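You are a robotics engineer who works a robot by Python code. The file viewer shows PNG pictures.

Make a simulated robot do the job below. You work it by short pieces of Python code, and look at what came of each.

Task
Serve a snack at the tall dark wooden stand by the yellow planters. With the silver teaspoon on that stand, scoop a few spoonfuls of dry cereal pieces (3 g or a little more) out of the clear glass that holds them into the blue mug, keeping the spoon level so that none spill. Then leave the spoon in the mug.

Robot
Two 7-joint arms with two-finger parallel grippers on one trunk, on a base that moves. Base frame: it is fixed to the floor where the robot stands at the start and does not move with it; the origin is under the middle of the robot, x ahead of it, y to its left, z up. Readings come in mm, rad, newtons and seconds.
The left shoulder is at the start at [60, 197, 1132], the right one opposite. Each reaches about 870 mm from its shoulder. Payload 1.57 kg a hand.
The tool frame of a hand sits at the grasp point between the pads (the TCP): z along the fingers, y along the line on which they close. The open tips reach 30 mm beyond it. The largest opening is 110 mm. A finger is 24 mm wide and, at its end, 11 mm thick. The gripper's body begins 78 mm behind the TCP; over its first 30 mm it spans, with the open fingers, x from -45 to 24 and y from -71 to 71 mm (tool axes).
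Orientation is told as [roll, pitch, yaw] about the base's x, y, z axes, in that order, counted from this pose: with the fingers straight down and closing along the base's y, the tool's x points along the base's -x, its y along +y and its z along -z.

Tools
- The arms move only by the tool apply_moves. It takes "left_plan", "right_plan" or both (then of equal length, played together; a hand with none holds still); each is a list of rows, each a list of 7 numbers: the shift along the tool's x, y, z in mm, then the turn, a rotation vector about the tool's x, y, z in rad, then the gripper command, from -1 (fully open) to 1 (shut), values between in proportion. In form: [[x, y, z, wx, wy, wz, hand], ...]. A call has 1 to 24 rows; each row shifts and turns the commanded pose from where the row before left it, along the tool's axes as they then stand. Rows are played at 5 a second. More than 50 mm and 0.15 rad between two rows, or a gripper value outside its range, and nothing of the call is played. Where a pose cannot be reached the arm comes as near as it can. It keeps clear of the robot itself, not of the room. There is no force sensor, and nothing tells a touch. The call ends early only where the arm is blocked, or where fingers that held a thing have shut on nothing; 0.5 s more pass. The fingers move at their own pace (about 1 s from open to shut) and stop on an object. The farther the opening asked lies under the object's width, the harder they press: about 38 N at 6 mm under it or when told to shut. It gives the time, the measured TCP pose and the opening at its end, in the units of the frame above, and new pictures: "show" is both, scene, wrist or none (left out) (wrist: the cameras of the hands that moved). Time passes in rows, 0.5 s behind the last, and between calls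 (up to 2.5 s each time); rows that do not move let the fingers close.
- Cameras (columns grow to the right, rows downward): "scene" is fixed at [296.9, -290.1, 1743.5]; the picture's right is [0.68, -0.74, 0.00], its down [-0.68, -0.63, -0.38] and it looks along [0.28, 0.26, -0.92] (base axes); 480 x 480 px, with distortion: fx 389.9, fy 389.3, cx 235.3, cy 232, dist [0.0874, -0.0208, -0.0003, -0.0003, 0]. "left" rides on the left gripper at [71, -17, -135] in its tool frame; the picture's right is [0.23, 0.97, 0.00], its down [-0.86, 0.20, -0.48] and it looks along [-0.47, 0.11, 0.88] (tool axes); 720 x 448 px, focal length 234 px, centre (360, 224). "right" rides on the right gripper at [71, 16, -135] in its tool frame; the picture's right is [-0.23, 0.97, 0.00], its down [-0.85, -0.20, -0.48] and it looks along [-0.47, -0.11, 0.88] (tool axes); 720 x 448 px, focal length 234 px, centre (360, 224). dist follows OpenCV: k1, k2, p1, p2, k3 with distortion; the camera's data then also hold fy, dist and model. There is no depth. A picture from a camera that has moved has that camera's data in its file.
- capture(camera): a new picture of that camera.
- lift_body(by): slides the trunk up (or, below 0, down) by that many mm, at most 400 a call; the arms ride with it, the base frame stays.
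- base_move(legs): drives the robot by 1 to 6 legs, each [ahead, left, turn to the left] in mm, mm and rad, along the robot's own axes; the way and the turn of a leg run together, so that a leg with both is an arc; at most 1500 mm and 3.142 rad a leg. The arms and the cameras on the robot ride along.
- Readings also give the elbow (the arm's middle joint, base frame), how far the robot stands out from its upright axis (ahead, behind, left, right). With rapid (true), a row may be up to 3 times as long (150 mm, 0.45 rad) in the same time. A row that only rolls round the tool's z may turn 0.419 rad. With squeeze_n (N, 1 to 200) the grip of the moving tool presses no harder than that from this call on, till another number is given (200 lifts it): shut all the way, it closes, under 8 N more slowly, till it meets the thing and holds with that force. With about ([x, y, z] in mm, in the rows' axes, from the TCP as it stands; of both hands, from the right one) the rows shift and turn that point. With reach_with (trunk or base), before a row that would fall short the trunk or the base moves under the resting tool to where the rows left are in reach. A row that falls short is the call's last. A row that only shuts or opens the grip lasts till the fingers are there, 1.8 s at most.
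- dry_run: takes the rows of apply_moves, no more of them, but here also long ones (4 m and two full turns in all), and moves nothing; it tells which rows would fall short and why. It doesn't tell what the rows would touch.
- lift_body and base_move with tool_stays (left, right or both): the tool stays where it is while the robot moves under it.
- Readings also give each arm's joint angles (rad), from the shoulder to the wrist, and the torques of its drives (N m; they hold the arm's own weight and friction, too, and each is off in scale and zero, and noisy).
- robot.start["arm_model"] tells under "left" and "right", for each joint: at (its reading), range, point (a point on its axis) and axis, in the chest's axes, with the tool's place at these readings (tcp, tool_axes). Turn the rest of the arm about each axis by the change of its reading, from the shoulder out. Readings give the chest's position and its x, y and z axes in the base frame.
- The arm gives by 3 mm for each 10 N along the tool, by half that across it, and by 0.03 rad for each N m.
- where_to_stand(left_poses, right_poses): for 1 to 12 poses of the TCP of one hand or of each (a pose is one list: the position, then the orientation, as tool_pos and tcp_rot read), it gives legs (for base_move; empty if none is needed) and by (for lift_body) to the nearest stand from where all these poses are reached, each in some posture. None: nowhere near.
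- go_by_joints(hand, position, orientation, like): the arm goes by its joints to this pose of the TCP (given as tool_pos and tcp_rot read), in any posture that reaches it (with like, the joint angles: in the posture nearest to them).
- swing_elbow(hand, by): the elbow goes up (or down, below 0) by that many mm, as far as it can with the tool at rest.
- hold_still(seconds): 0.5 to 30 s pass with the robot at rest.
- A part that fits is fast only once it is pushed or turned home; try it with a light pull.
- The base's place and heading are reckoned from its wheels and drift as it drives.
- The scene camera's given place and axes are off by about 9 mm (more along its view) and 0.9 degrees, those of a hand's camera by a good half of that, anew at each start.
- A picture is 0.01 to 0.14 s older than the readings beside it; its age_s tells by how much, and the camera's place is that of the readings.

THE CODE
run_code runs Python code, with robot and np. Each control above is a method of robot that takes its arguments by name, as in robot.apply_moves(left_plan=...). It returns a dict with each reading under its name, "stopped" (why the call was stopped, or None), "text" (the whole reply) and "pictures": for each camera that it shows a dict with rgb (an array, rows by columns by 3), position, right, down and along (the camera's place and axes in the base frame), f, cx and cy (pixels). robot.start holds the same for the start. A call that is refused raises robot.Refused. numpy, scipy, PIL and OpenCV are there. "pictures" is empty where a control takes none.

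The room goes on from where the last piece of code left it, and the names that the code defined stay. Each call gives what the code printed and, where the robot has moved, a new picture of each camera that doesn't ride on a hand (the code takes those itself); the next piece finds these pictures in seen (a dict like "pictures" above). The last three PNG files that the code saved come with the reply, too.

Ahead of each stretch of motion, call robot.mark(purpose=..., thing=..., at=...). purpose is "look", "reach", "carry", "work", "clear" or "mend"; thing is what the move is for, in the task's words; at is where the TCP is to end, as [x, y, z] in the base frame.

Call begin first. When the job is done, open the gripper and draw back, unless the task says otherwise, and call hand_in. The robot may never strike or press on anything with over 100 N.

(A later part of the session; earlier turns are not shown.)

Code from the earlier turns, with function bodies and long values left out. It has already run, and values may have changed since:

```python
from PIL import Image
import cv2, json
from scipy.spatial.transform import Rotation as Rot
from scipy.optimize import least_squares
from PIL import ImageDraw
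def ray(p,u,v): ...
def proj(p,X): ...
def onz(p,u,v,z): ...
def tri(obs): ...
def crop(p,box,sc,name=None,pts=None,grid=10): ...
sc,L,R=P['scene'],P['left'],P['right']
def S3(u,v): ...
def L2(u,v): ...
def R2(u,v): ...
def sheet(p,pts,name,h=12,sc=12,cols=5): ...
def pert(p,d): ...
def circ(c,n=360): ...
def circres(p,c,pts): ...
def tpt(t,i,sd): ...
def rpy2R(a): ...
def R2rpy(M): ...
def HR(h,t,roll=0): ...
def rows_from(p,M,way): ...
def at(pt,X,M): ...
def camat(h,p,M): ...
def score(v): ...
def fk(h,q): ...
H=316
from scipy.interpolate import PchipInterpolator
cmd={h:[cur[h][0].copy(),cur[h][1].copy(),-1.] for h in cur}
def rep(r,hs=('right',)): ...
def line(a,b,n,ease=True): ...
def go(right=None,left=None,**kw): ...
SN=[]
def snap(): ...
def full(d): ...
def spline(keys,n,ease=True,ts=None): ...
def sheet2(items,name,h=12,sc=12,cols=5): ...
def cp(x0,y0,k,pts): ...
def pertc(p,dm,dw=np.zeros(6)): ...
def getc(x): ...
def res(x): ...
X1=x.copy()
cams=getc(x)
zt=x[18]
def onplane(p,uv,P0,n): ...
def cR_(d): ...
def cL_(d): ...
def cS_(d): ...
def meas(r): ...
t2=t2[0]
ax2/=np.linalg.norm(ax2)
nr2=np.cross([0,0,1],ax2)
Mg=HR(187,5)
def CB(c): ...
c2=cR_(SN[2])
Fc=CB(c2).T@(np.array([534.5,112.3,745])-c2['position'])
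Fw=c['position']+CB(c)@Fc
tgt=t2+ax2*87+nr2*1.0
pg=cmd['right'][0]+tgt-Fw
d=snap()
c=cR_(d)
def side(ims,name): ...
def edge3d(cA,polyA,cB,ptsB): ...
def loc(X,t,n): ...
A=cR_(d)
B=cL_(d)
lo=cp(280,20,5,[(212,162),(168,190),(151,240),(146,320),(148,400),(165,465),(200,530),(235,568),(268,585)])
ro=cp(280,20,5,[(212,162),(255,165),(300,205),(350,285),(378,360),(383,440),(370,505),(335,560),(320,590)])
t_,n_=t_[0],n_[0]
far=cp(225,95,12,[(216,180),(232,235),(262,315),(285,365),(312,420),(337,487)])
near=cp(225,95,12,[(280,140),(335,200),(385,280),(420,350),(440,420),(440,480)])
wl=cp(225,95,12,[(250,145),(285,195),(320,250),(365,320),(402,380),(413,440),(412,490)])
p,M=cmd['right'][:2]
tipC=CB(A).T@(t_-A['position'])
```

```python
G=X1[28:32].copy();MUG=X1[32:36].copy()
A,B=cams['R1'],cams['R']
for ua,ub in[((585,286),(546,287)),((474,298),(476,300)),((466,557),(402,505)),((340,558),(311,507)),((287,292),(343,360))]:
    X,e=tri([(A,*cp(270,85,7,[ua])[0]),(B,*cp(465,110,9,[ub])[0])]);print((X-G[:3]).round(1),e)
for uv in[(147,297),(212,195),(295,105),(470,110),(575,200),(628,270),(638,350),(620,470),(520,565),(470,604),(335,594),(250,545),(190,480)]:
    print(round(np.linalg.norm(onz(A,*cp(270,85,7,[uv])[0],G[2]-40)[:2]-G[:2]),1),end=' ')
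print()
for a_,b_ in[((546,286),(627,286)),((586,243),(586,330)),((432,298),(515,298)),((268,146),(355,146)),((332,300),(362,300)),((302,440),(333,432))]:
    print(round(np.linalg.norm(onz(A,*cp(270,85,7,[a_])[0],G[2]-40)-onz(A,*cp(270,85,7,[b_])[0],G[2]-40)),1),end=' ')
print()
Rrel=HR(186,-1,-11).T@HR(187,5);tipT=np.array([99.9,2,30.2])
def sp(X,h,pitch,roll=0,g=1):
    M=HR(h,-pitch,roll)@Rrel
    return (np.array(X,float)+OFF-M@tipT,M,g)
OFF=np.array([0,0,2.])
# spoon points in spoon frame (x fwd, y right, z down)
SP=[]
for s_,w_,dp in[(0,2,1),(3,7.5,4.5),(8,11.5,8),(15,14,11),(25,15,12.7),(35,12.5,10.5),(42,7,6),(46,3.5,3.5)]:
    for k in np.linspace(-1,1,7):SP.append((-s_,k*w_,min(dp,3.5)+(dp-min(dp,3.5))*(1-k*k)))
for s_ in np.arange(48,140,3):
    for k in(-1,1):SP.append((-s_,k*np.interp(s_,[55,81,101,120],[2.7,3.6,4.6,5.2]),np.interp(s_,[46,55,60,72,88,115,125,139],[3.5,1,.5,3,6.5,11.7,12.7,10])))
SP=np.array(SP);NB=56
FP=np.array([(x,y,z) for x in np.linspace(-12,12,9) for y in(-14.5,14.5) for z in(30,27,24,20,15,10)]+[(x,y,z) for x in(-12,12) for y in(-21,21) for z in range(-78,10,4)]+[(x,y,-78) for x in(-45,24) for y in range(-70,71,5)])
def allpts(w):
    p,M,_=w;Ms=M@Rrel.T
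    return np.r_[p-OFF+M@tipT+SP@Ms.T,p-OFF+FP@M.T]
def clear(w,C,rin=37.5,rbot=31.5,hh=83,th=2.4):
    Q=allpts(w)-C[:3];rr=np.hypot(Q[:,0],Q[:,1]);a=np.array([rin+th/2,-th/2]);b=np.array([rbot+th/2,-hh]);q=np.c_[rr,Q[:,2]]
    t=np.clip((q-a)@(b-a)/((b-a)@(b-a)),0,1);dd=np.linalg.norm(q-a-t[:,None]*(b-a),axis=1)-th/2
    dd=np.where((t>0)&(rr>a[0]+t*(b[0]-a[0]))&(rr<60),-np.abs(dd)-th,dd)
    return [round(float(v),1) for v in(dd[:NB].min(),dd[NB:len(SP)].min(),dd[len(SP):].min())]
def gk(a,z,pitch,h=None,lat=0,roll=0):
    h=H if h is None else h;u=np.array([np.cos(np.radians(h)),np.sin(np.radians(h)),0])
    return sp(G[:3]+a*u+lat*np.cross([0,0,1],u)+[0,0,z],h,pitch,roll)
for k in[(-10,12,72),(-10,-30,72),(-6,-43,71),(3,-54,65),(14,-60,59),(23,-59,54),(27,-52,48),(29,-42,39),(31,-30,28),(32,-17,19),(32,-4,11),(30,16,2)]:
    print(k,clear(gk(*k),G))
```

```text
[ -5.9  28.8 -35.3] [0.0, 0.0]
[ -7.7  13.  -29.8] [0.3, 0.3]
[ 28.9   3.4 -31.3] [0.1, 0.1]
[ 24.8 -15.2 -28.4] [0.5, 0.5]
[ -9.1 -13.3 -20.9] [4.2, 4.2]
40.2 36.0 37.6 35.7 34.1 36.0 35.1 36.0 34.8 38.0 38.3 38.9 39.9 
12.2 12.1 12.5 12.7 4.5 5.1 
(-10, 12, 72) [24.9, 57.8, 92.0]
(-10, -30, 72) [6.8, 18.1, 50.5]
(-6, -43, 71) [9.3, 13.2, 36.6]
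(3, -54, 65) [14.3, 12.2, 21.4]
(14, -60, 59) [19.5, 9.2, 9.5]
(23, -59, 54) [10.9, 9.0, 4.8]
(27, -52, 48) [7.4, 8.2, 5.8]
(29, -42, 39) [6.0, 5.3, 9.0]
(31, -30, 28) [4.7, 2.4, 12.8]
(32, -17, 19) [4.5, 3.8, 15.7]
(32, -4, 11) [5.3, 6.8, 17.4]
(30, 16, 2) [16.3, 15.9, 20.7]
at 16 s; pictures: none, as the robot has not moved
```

```python
def U(h):return np.array([np.cos(np.radians(h)),np.sin(np.radians(h)),0])
def gv(a,z,pitch,h=None,lat=0,roll=0,C=None):
    h=H if h is None else h;C=G if C is None else C
    return np.r_[C[:3]+a*U(h)+lat*U(h+90)+[0,0,z],h,pitch,roll]
def vp(v,g=1):return sp(v[:3],*v[3:6],g=g)
def traj(keys,vmax=40,wmax=.14,ramp=(2,2),n=None):
    K=np.array(keys,float);W=[vp(k) for k in K]
    vm=np.broadcast_to(vmax,len(K));wm=np.broadcast_to(wmax,len(K))
    def cost(a,b,ka,kb,v,w):return max(np.linalg.norm(a[0]-b[0])/v,np.linalg.norm(ka[:3]-kb[:3])/v,Rot.from_matrix(a[1].T@b[1]).magnitude()/w)
    ts=np.r_[0,np.cumsum([cost(W[i],W[i+1],K[i],K[i+1],(vm[i]+vm[i+1])/2,(wm[i]+wm[i+1])/2) for i in range(len(K)-1)])]
    f=PchipInterpolator(ts,K);u=np.linspace(0,ts[-1],400);Kf=f(u);Wf=[vp(k) for k in Kf]
    c=np.r_[0,np.cumsum([cost(Wf[i],Wf[i+1],Kf[i],Kf[i+1],np.interp(u[i],ts,vm),np.interp(u[i],ts,wm)) for i in range(399)])]
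    if n is None:n=int(np.ceil(c[-1]+sum(ramp)/2))
    t=(np.arange(n*20)+.5)/20;v=np.ones_like(t)
    if ramp[0]:v=np.minimum(v,.5-.5*np.cos(np.pi*np.minimum(t/ramp[0],1)))
    if ramp[1]:v=np.minimum(v,.5-.5*np.cos(np.pi*np.minimum((n-t)/ramp[1],1)))
    q=np.cumsum(v)[19::20];q=q/q[-1]*c[-1]
    return [f(k) for k in np.interp(q,c,u)]
def chk(vs):
    rr=np.array(rows_from(*cmd['right'][:2],[vp(v) for v in vs]));print('rows',len(vs),'max',np.linalg.norm(rr[:,:3],axis=1).max().round(1),np.linalg.norm(rr[:,3:6],axis=1).max().round(3));return rr
def run(vs,g=1):
    global vcur
    for i in range(0,len(vs),24):
        r=go(right=[vp(v,g) for v in vs[i:i+24]]);vcur=vs[i:i+24][-1]
        if r['stopped']:print(r['text']);break
    return r
p,M=cmd['right'][:2];vcur=np.r_[p-OFF+M@tipT,186,1,-11]
vs=traj([vcur,(455,70,850,215,6,-8),(415,-5,872,270,38,-3),gv(-10,14,72)],wmax=.145)
rr=chk(vs);print(min(min(clear(vp(v),G)) for v in vs));print(robot.dry_run(right_plan=rr.tolist())['text'])
robot.mark(purpose='carry',thing='silver teaspoon',at=vp(vs[-1])[0].round().tolist())
r=run(vs)
d=snap();full(d)
```

```text
rows 20 max 28.3 0.143
26.4
every row is in reach
right t 20.8 stop None pos [377.1, -38.7, 952.2] cmd [378.3 -38.4 954.3] rot [-0.19, -1.152, 2.369] cmd [-0.186 -1.151  2.367] open 6.4
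   q [0.908, 1.216, 1.272, 1.805, -0.037, 1.257, -1.92] tau [-0.11, -13.17, 8.64, -2.15, 1.1, 0.25, 0.01] chest [2.9, -0.1, 1051.7]
snap 9
at 21 s; pictures: scene, l.png, r.png
```

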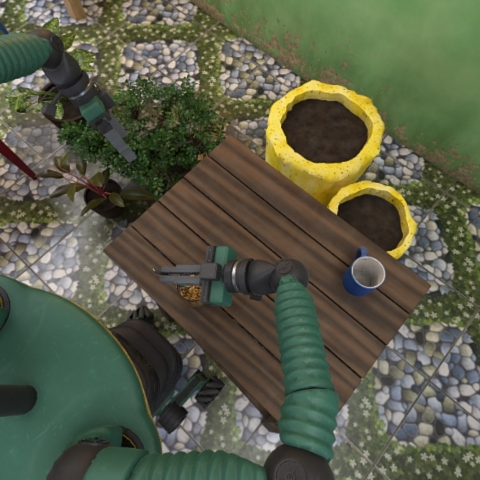

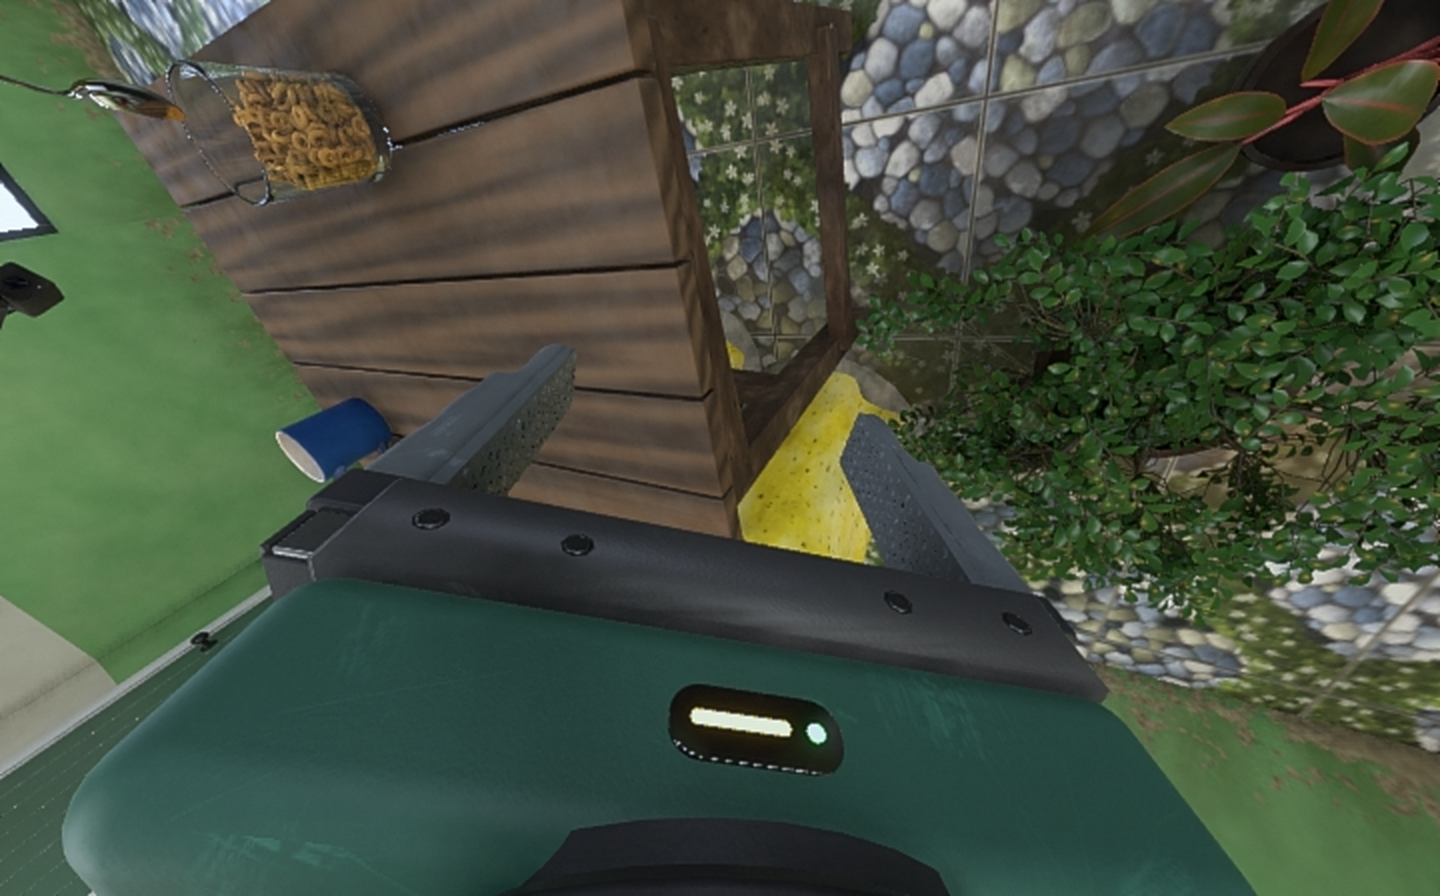

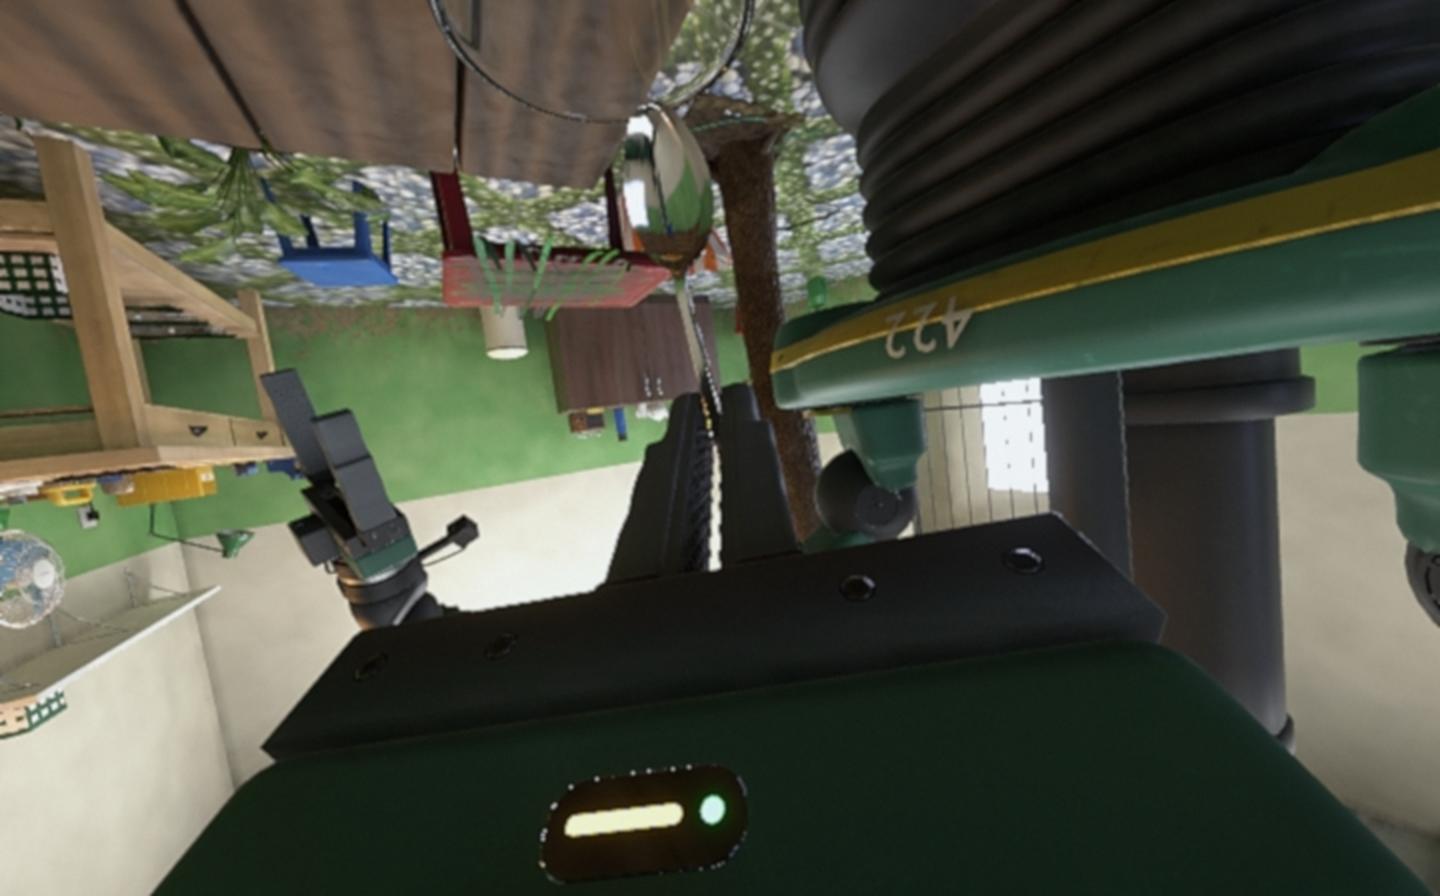

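```python
def over(d,C=None,nameR='a.png',nameL='b.png',boxR=(200,0,420,150),boxL=(0,10,210,125)):
    C=G if C is None else C
    A=cR_(d);Q=allpts(cmd['right']);Q=np.r_[Q[0:NB:7],Q[6:NB:7],Q[3:NB:7],Q[NB:len(SP):4]]
    tw=A['position']+CB(A)@tipC;print('tip by cam',tw.round(1),'planned',vcur[:3].round(1))
    pts=np.r_[circ(C,48),Q]
    crop(d['right'],boxR,7,nameR,proj(A,pts));crop(d['left'],boxL,7,nameL,proj(cL_(d),np.r_[pts,circ([C[0],C[1],zt,33],24)]))
over(d);print(r['right_elbow'],d['left']['position'])
side([crop(k,(168,260,218,315),12,None,proj(cams['S'],circ(G,24))) for k in(sc,SN[8]['scene'])],'c.png')
```

```text
tip by cam [389.3 -41.2 847.7] planned [390.3 -45.1 848.9]
[269.0, -410.9, 1150.7] [ 454.   396.8 1016. ]
at 21 s; pictures: a.png, b.png, c.png
```

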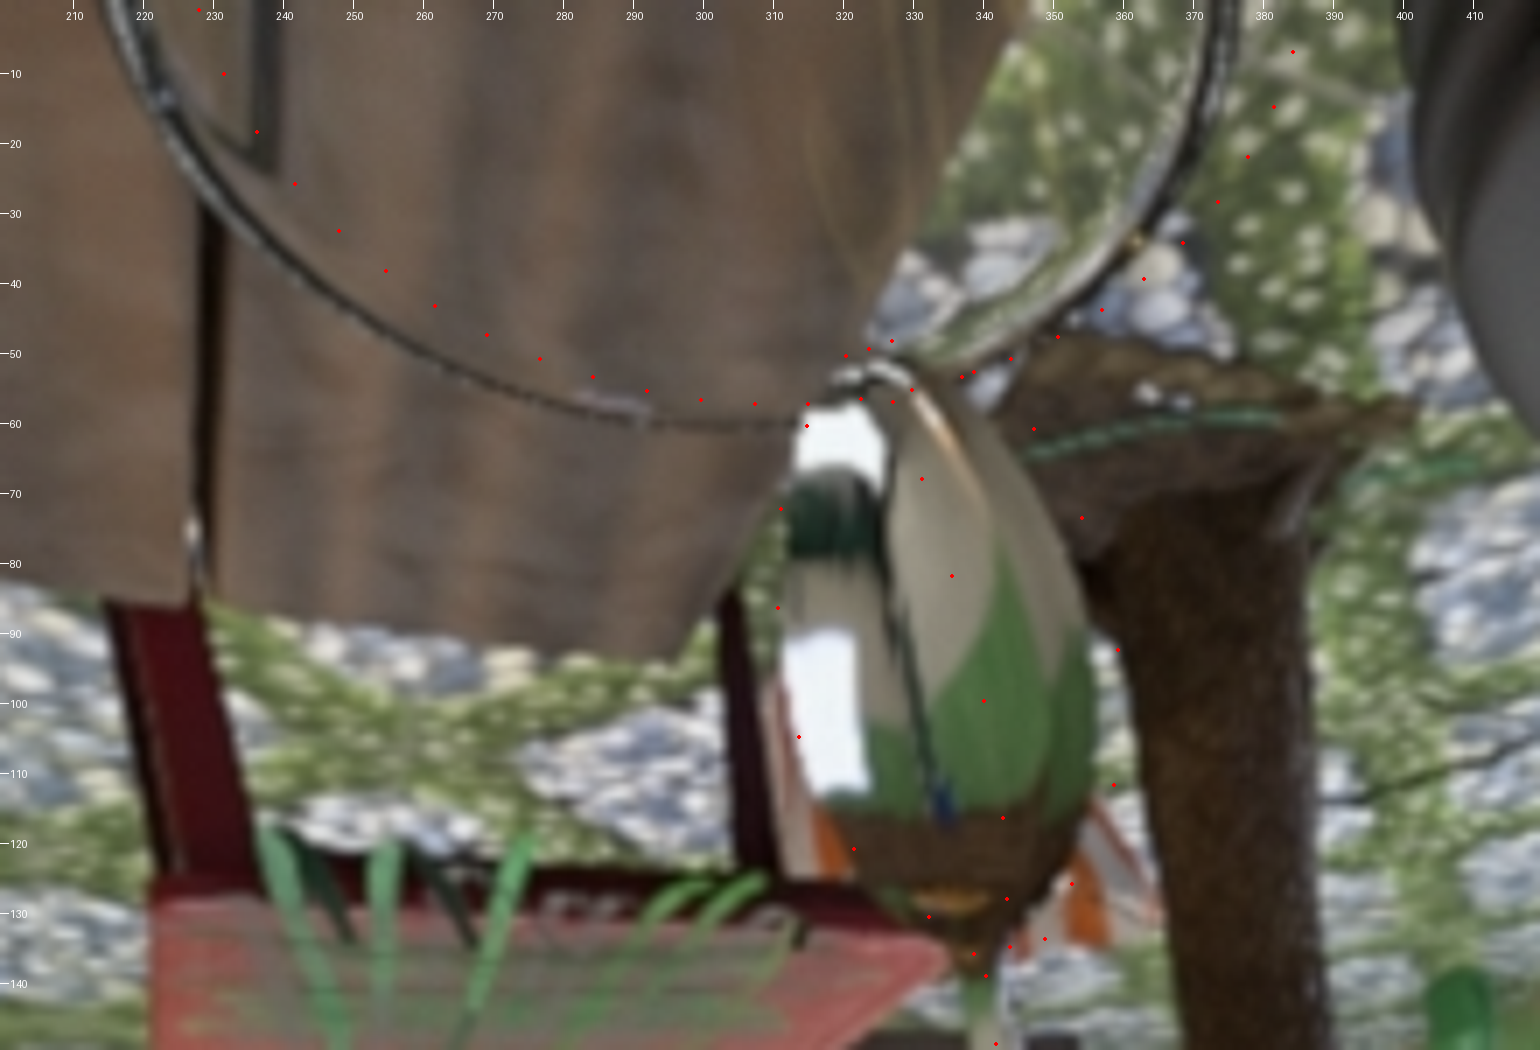

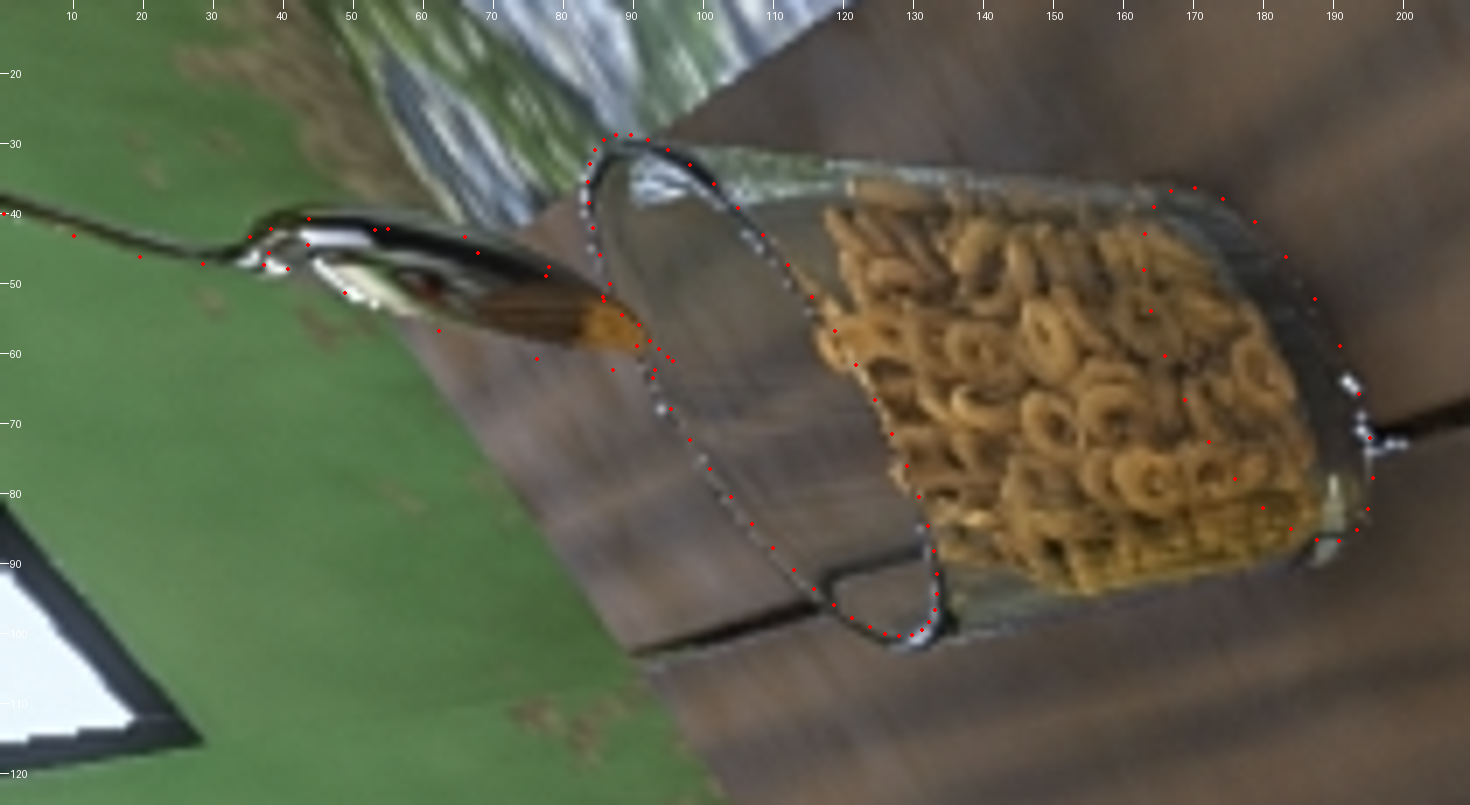

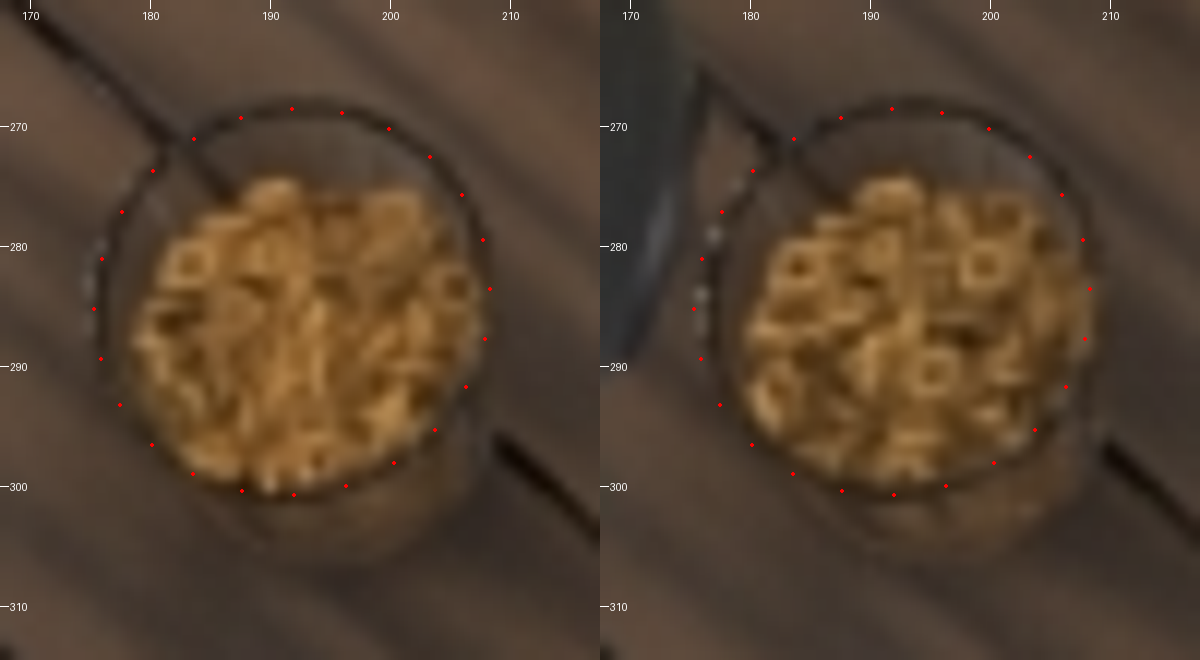

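```python
def fitc(obs,C,free=(0,1,2)):
    def mk(x):
        c=C.copy();c[list(free)]=x;return c
    o=least_squares(lambda x:np.concatenate([circres(p,mk(x),pts) for p,pts in obs]),C[list(free)]);return mk(o.x),np.abs(o.fun).max().round(2)
def rel(X,C,h=None):
    h=H if h is None else h;e=np.array(X)-C[:3];return np.array([e@U(h),e@U(h+90),e[2]]).round(1)
A=cR_(d);B=cL_(d)
ptsR=cp(200,0,7,[(122,10),(163,100),(215,190),(300,275),(400,345),(500,388),(600,412),(700,425),(780,425),(1000,345),(1080,292),(1140,235),(1195,140),(1222,20)])
ptsL=cp(0,10,7,[(630,145),(690,168),(750,235),(810,310),(925,530),(935,600),(910,643),(825,605),(700,460),(660,405),(600,270),(587,200)])
GR,e=fitc([(A,ptsR)],G);print(GR,e);tw=A['position']+CB(A)@tipC;print('rel',rel(tw,GR))
GR2,e=fitc([(A,ptsR)],G,(0,1));print(GR2,e,rel(tw,GR2))
GL,e=fitc([(B,ptsL)],G,(0,1));print(GL,e)
tt=tri([(A,*proj(A,tw)[0]),(B,*cp(0,10,7,[(645,340)])[0])]);print(tt)
print(onplane(B,cp(0,10,7,[(645,340)])[0],GL[:3]+rel(tw,GR)[1]*U(H+90),U(H+90)),rel(onplane(B,cp(0,10,7,[(645,340)])[0],GL[:3]+rel(tw,GR)[1]*U(H+90),U(H+90)),GL))
print(proj(A,[tpt(X1[18:28],i,0) for i in range(3)]))
```

```text
[401.219 -46.306 833.958  38.734] 1.18
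rel [-12.1  -4.6  13.7]
[401.737 -47.744 834.85   38.734] 1.27 [-13.5  -3.9  12.8]
[398.355 -54.448 834.85   38.734] 0.84
(array([389.3, -43.1, 849.5]), [1.1, 1.1])
[387.384 -50.249 847.392] [-10.8  -4.6  12.5]
[[298.526  92.958]
 [230.245  84.162]
 [135.248  71.925]]
at 21 s; pictures: none, as the robot has not moved
```

```python
G0=G.copy()
G=G0.copy();G[:3]+=1.5*U(H)+4.3*U(H+90)+[0,0,.7]
K1=[(-12,-27,72),(-7,-41,69),(3,-51,62),(14,-56,55),(23,-55,49),(27,-47,42),(29,-37,35),(30,-26,26),(31,-14,17),(31,-2,8),(26,18,0)]
vs=traj([vcur]+[gv(*k) for k in K1],vmax=[25,14,9,9,9,9,9,9,9,9,9,10],wmax=.085,ramp=(2,3),n=24)
rr=chk(vs)
for v in vs:print(rel(v[:3],G),v[4].round(),clear(vp(v),G))
dr=robot.dry_run(right_plan=rr.tolist())['text'];print(dr)
if min(min(clear(vp(v),G)) for v in vs)>1 and 'every' in dr:
    robot.mark(purpose='work',thing='dry cereal pieces in the clear glass',at=vp(vs[-1])[0].round().tolist())
    r=run(vs);d=snap();over(d,boxR=(240,0,440,210));crop(d['scene'],(150,245,240,325),12,'c.png')
```

```text
rows 24 max 15.6 0.072
[-11.9  -3.8   9.5] 72.0 [21.4, 54.9, 89.9]
[-12.8  -2.   -5.9] 72.0 [11.2, 39.6, 74.8]
[-12.4  -0.5 -21.4] 72.0 [5.2, 24.7, 59.4]
[-10.7   0.2 -33.1] 71.0 [5.5, 14.8, 47.4]
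[ -6.9   0.  -41.2] 69.0 [7.4, 11.1, 37.8]
[ -2.    0.  -47.1] 66.0 [10.0, 12.1, 29.7]
[  3.9  -0.  -51.6] 61.0 [13.6, 10.3, 22.1]
[ 10.4  -0.  -55.2] 57.0 [17.9, 7.7, 14.9]
[ 17.   -0.  -55.9] 53.0 [17.0, 6.2, 9.8]
[ 23.   0. -55.] 49.0 [11.2, 5.0, 6.2]
[ 25.7   0.  -51. ] 45.0 [8.7, 3.9, 6.7]
[ 27.5  -0.  -45.4] 41.0 [7.3, 4.0, 8.6]
[ 28.7   0.  -39.3] 37.0 [6.5, 4.2, 10.7]
[ 29.3   0.  -33.9] 33.0 [6.1, 4.1, 12.7]
[ 29.8  -0.  -28.9] 28.0 [6.0, 3.5, 14.3]
[ 30.2   0.  -23.7] 24.0 [5.9, 3.5, 15.6]
[ 30.8  -0.  -18.2] 20.0 [5.6, 3.8, 16.6]
[ 31.    0.  -12.7] 16.0 [5.8, 4.3, 17.4]
[31.   0.  -7.6] 12.0 [6.1, 4.4, 18.1]
[31.   0.  -1.5] 8.0 [6.5, 5.5, 18.3]
[29.7 -0.   6.2] 4.0 [9.8, 8.8, 19.5]
[27.6  0.  13.3] 1.0 [16.0, 13.0, 21.8]
[26.2  0.  17.3] 0.0 [19.5, 15.7, 23.4]
[26.  0. 18.] 0.0 [20.2, 16.2, 23.7]
every row is in reach
right t 26.3 stop None pos [343.6, 1.5, 874.2] cmd [344.1   0.6 874.8] rot [-0.192, 0.105, 2.368] cmd [-0.193  0.106  2.371] open 6.3
   q [0.148, 0.281, 0.88, 2.367, -0.686, 0.478, -1.094] tau [0.14, -6.85, 2.45, -4.97, -0.12, -0.21, -0.05] chest [2.1, 2.3, 1051.8]
snap 10
tip by cam [420.4 -63.4 852.8] planned [420.3 -68.1 853.6]
at 26 s; pictures: scene, a.png, b.png, c.png
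```

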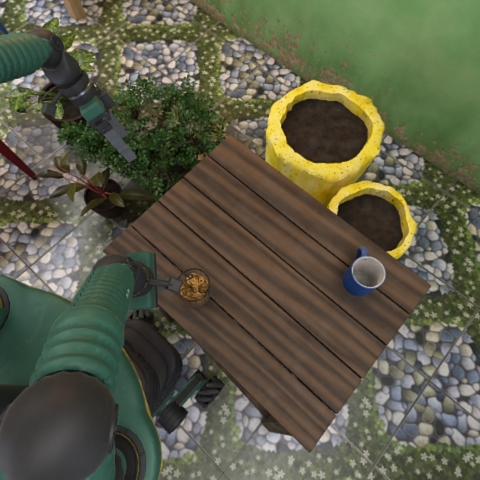

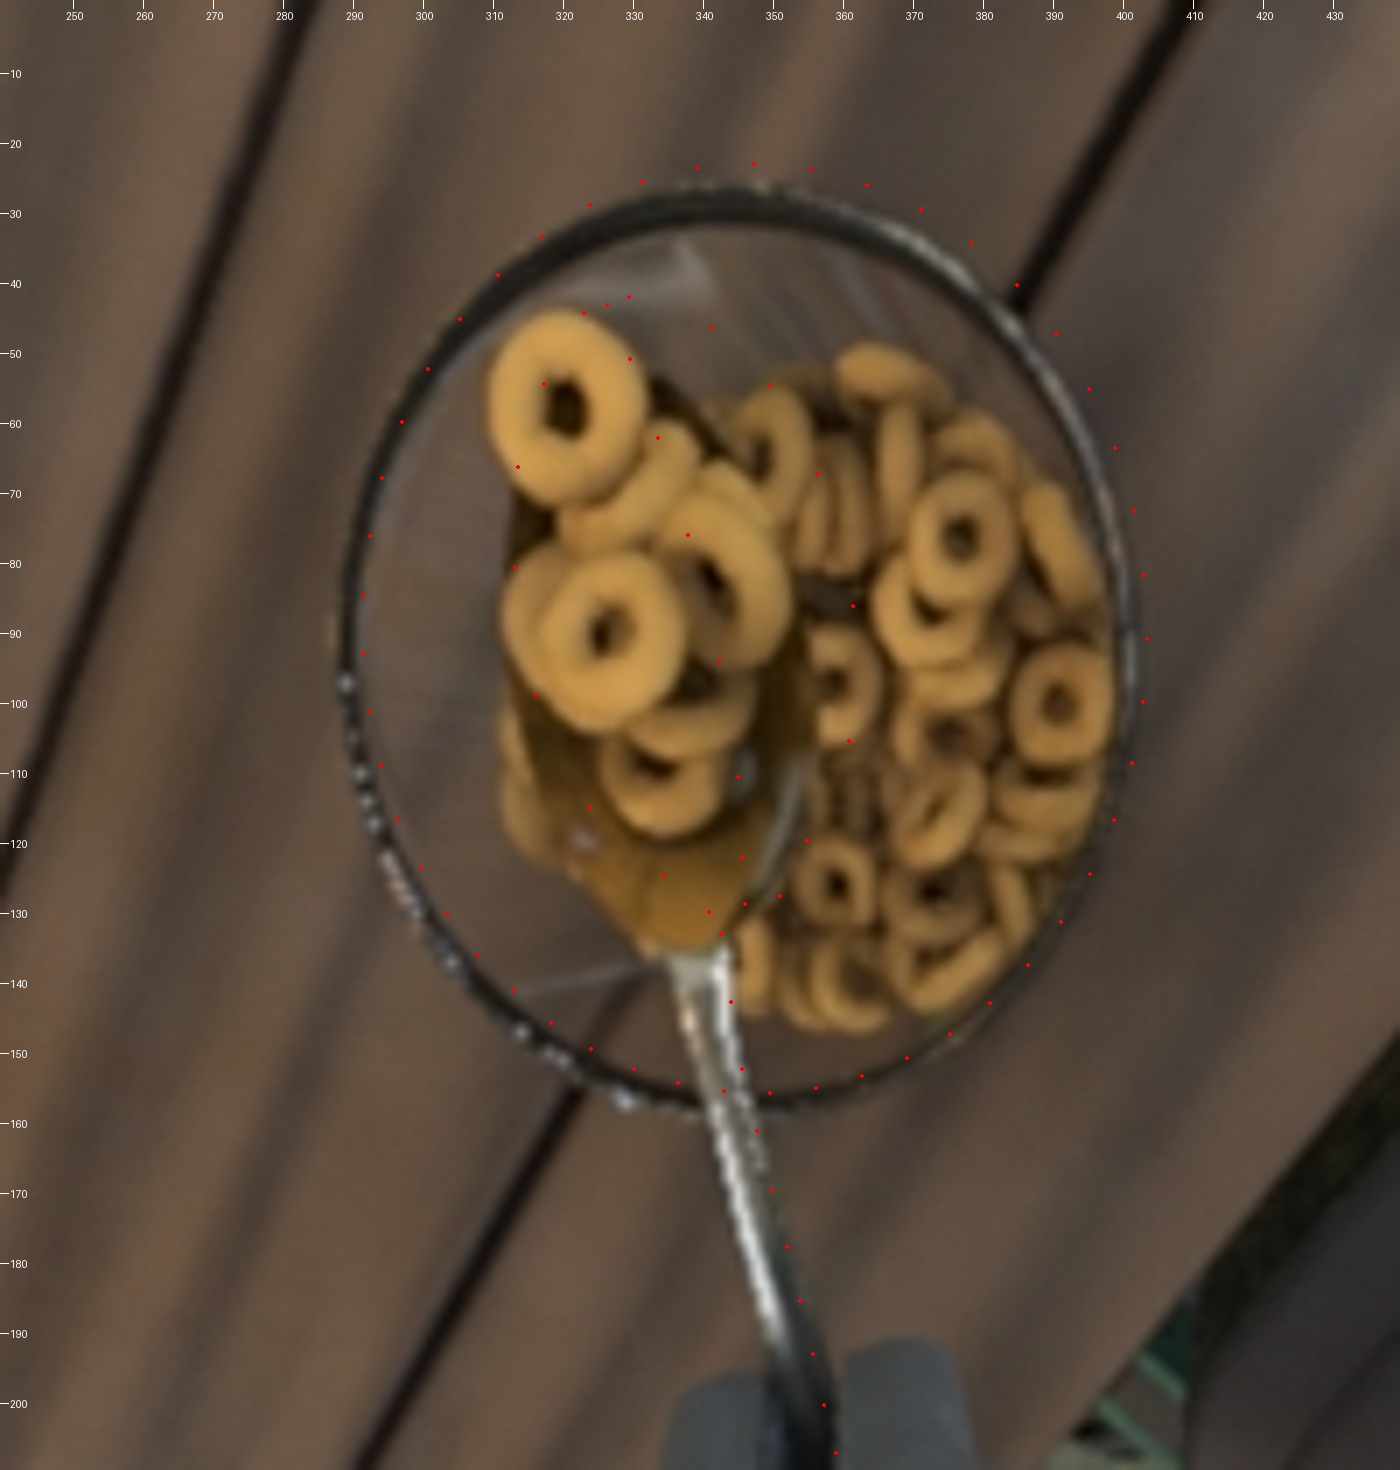

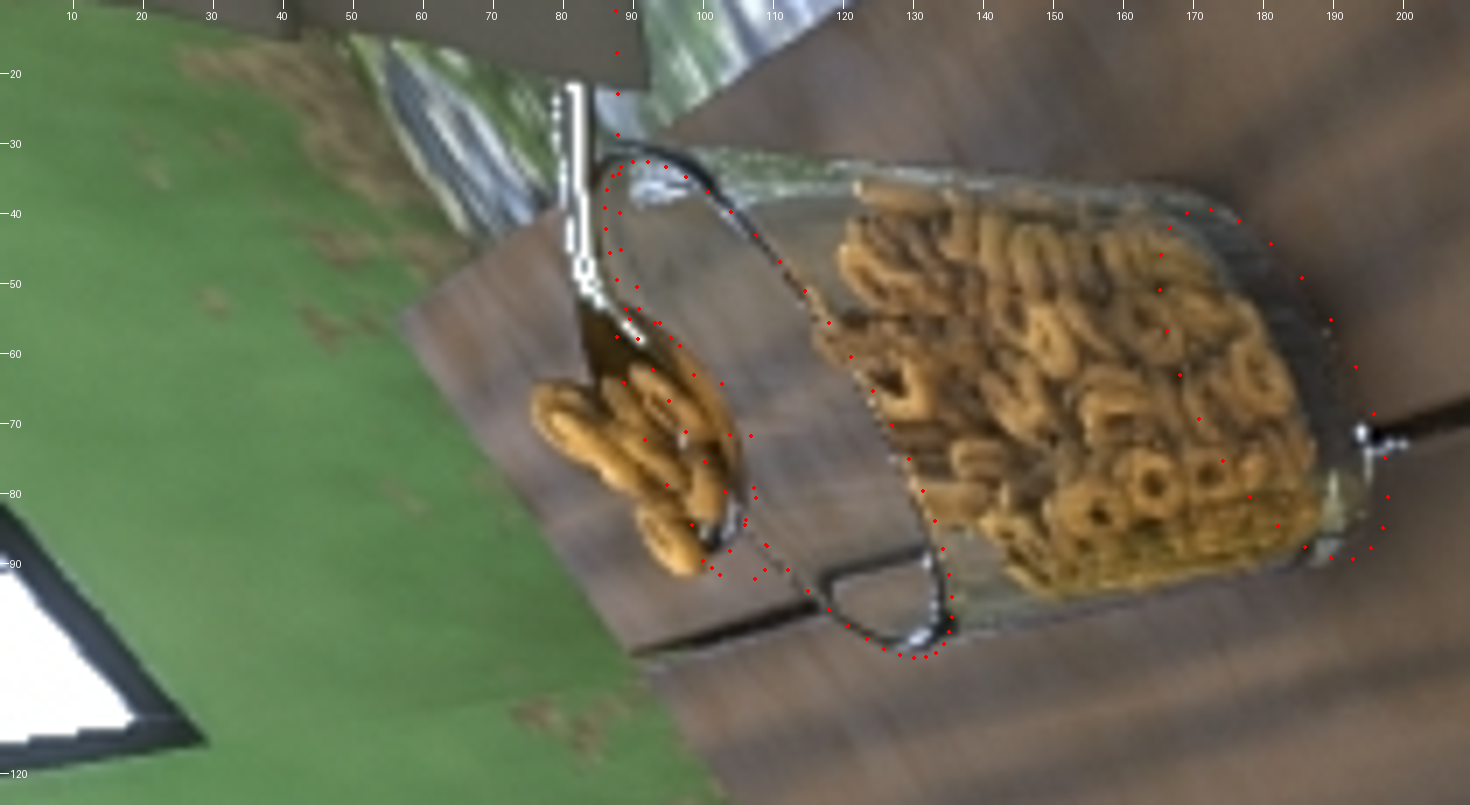

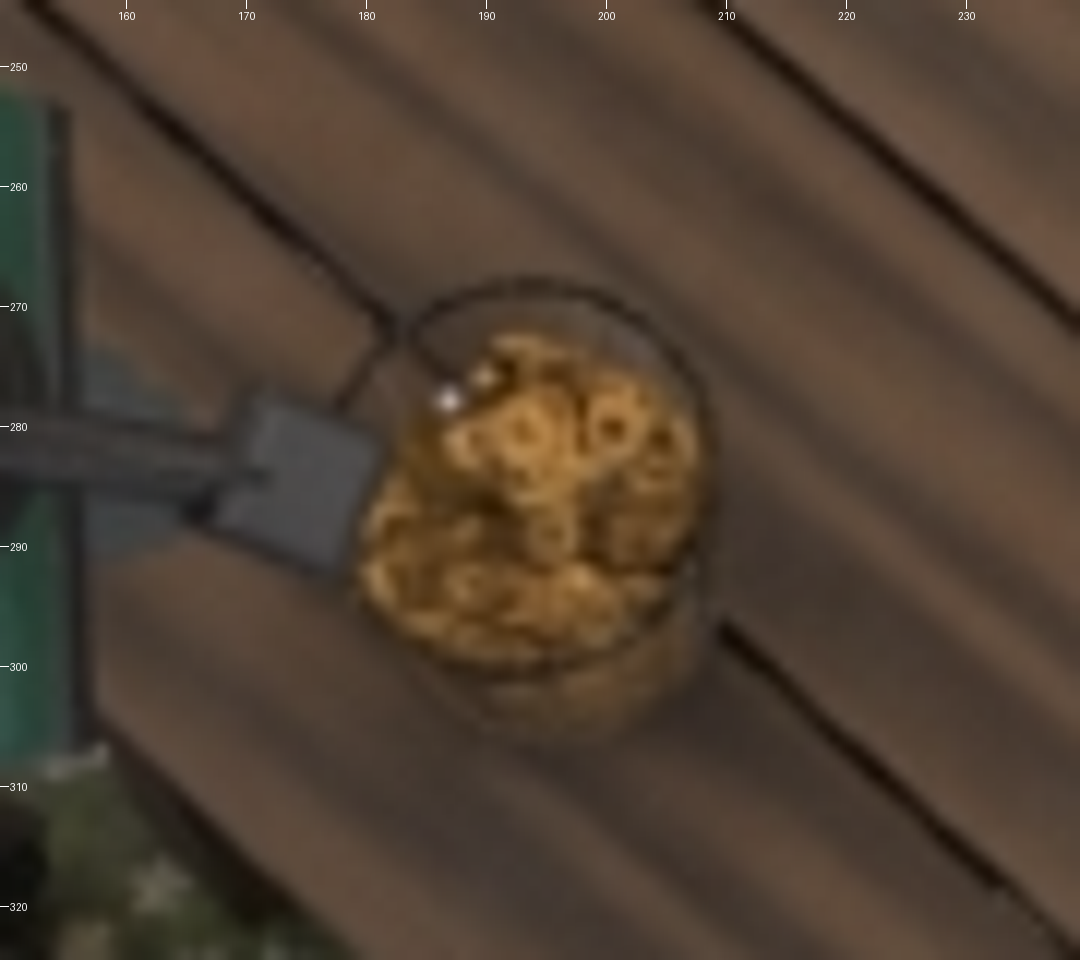

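```python
def virt(c,X,half=70,N=840,name=None,pts=None):
    al=np.array(X,float)-c['position'];D=np.linalg.norm(al);al/=D;rt=np.cross(al,[0,0,1]);rt/=np.linalg.norm(rt);dn=np.cross(al,rt)
    t=np.linspace(-half,half,N);xx,yy=np.meshgrid(t,t);Pw=np.array(X)+xx[...,None]*rt+yy[...,None]*dn
    uv=proj(c,Pw.reshape(-1,3)).reshape(N,N,2).astype(np.float32)
    im=Image.fromarray(cv2.remap(c['rgb'],uv[...,0],uv[...,1],cv2.INTER_CUBIC))
    if pts is not None:
        dr=ImageDraw.Draw(im)
        for Q in pts:
            e=Q-c['position'];a,b=(e@rt/(e@al)*D+half)/(2*half)*N,(e@dn/(e@al)*D+half)/(2*half)*N;dr.ellipse([a-1.5,b-1.5,a+1.5,b+1.5],fill='red')
    if name:im.save(name)
    return im
virt(cL_(d),G[:3]+[0,0,-10],name='c.png')
ME=MUG.copy();ME[:2]+=[2.7,3.3]
def mv(a,z,pitch,lat=0,roll=0,h=None):return gv(a,z,pitch,h,lat,roll,ME)
def carry(pitch=-7,n1=4,n2=19):
    v0=vcur.copy();v1=gv(24,28,pitch);v2=mv(19,24,pitch+2);out=[];n=n1+n2-1
    S=lambda u:(lambda u:u*u*(3-2*u))(np.clip(u,0,1));S5=lambda u:(lambda u:.5*(u**3*(10-15*u+6*u*u))+.5*u*u*(3-2*u))(np.clip(u,0,1))
    for i in range(1,n+1):out.append(v0+(v1-v0)*S(i/n1)+(v2-v1)*S5((i-n1+1)/n2))
    return out
vs=carry();rr=chk(vs);print(min(min(clear(vp(v),G)) for v in vs),min(min(clear(vp(v),ME,35.5,34,88,4)) for v in vs))
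dr=robot.dry_run(right_plan=rr.tolist())['text'];print(dr)
if 'every' in dr:
    robot.mark(purpose='carry',thing='spoonful of dry cereal pieces to the blue mug',at=vp(vs[-1])[0].round().tolist())
    r=run(vs);d=snap()
    crop(d['right'],(240,0,440,210),6,'a.png',proj(cR_(d),circ(ME,48)))
    side([virt(cL_(d),ME[:3],N=700,pts=circ(MUG,24)),crop(d['scene'],(320,235,400,305),10)],'b.png')
```

```text
rows 22 max 36.3 0.042
1.3 9.9
every row is in reach
right t 31.1 stop None pos [637.8, -279.1, 874.5] cmd [ 638.4 -279.4  875.3] rot [-0.198, 0.2, 2.373] cmd [-0.193  0.193  2.371] open 6.3
   q [0.62, 0.885, 0.742, 1.41, -0.71, 0.815, -2.112] tau [-0.12, -17.62, 5.17, -5.55, -0.16, -0.53, 0.03] chest [4.3, 1.1, 1052.9]
snap 11
at 31 s; pictures: scene, c.png, a.png, b.png
```

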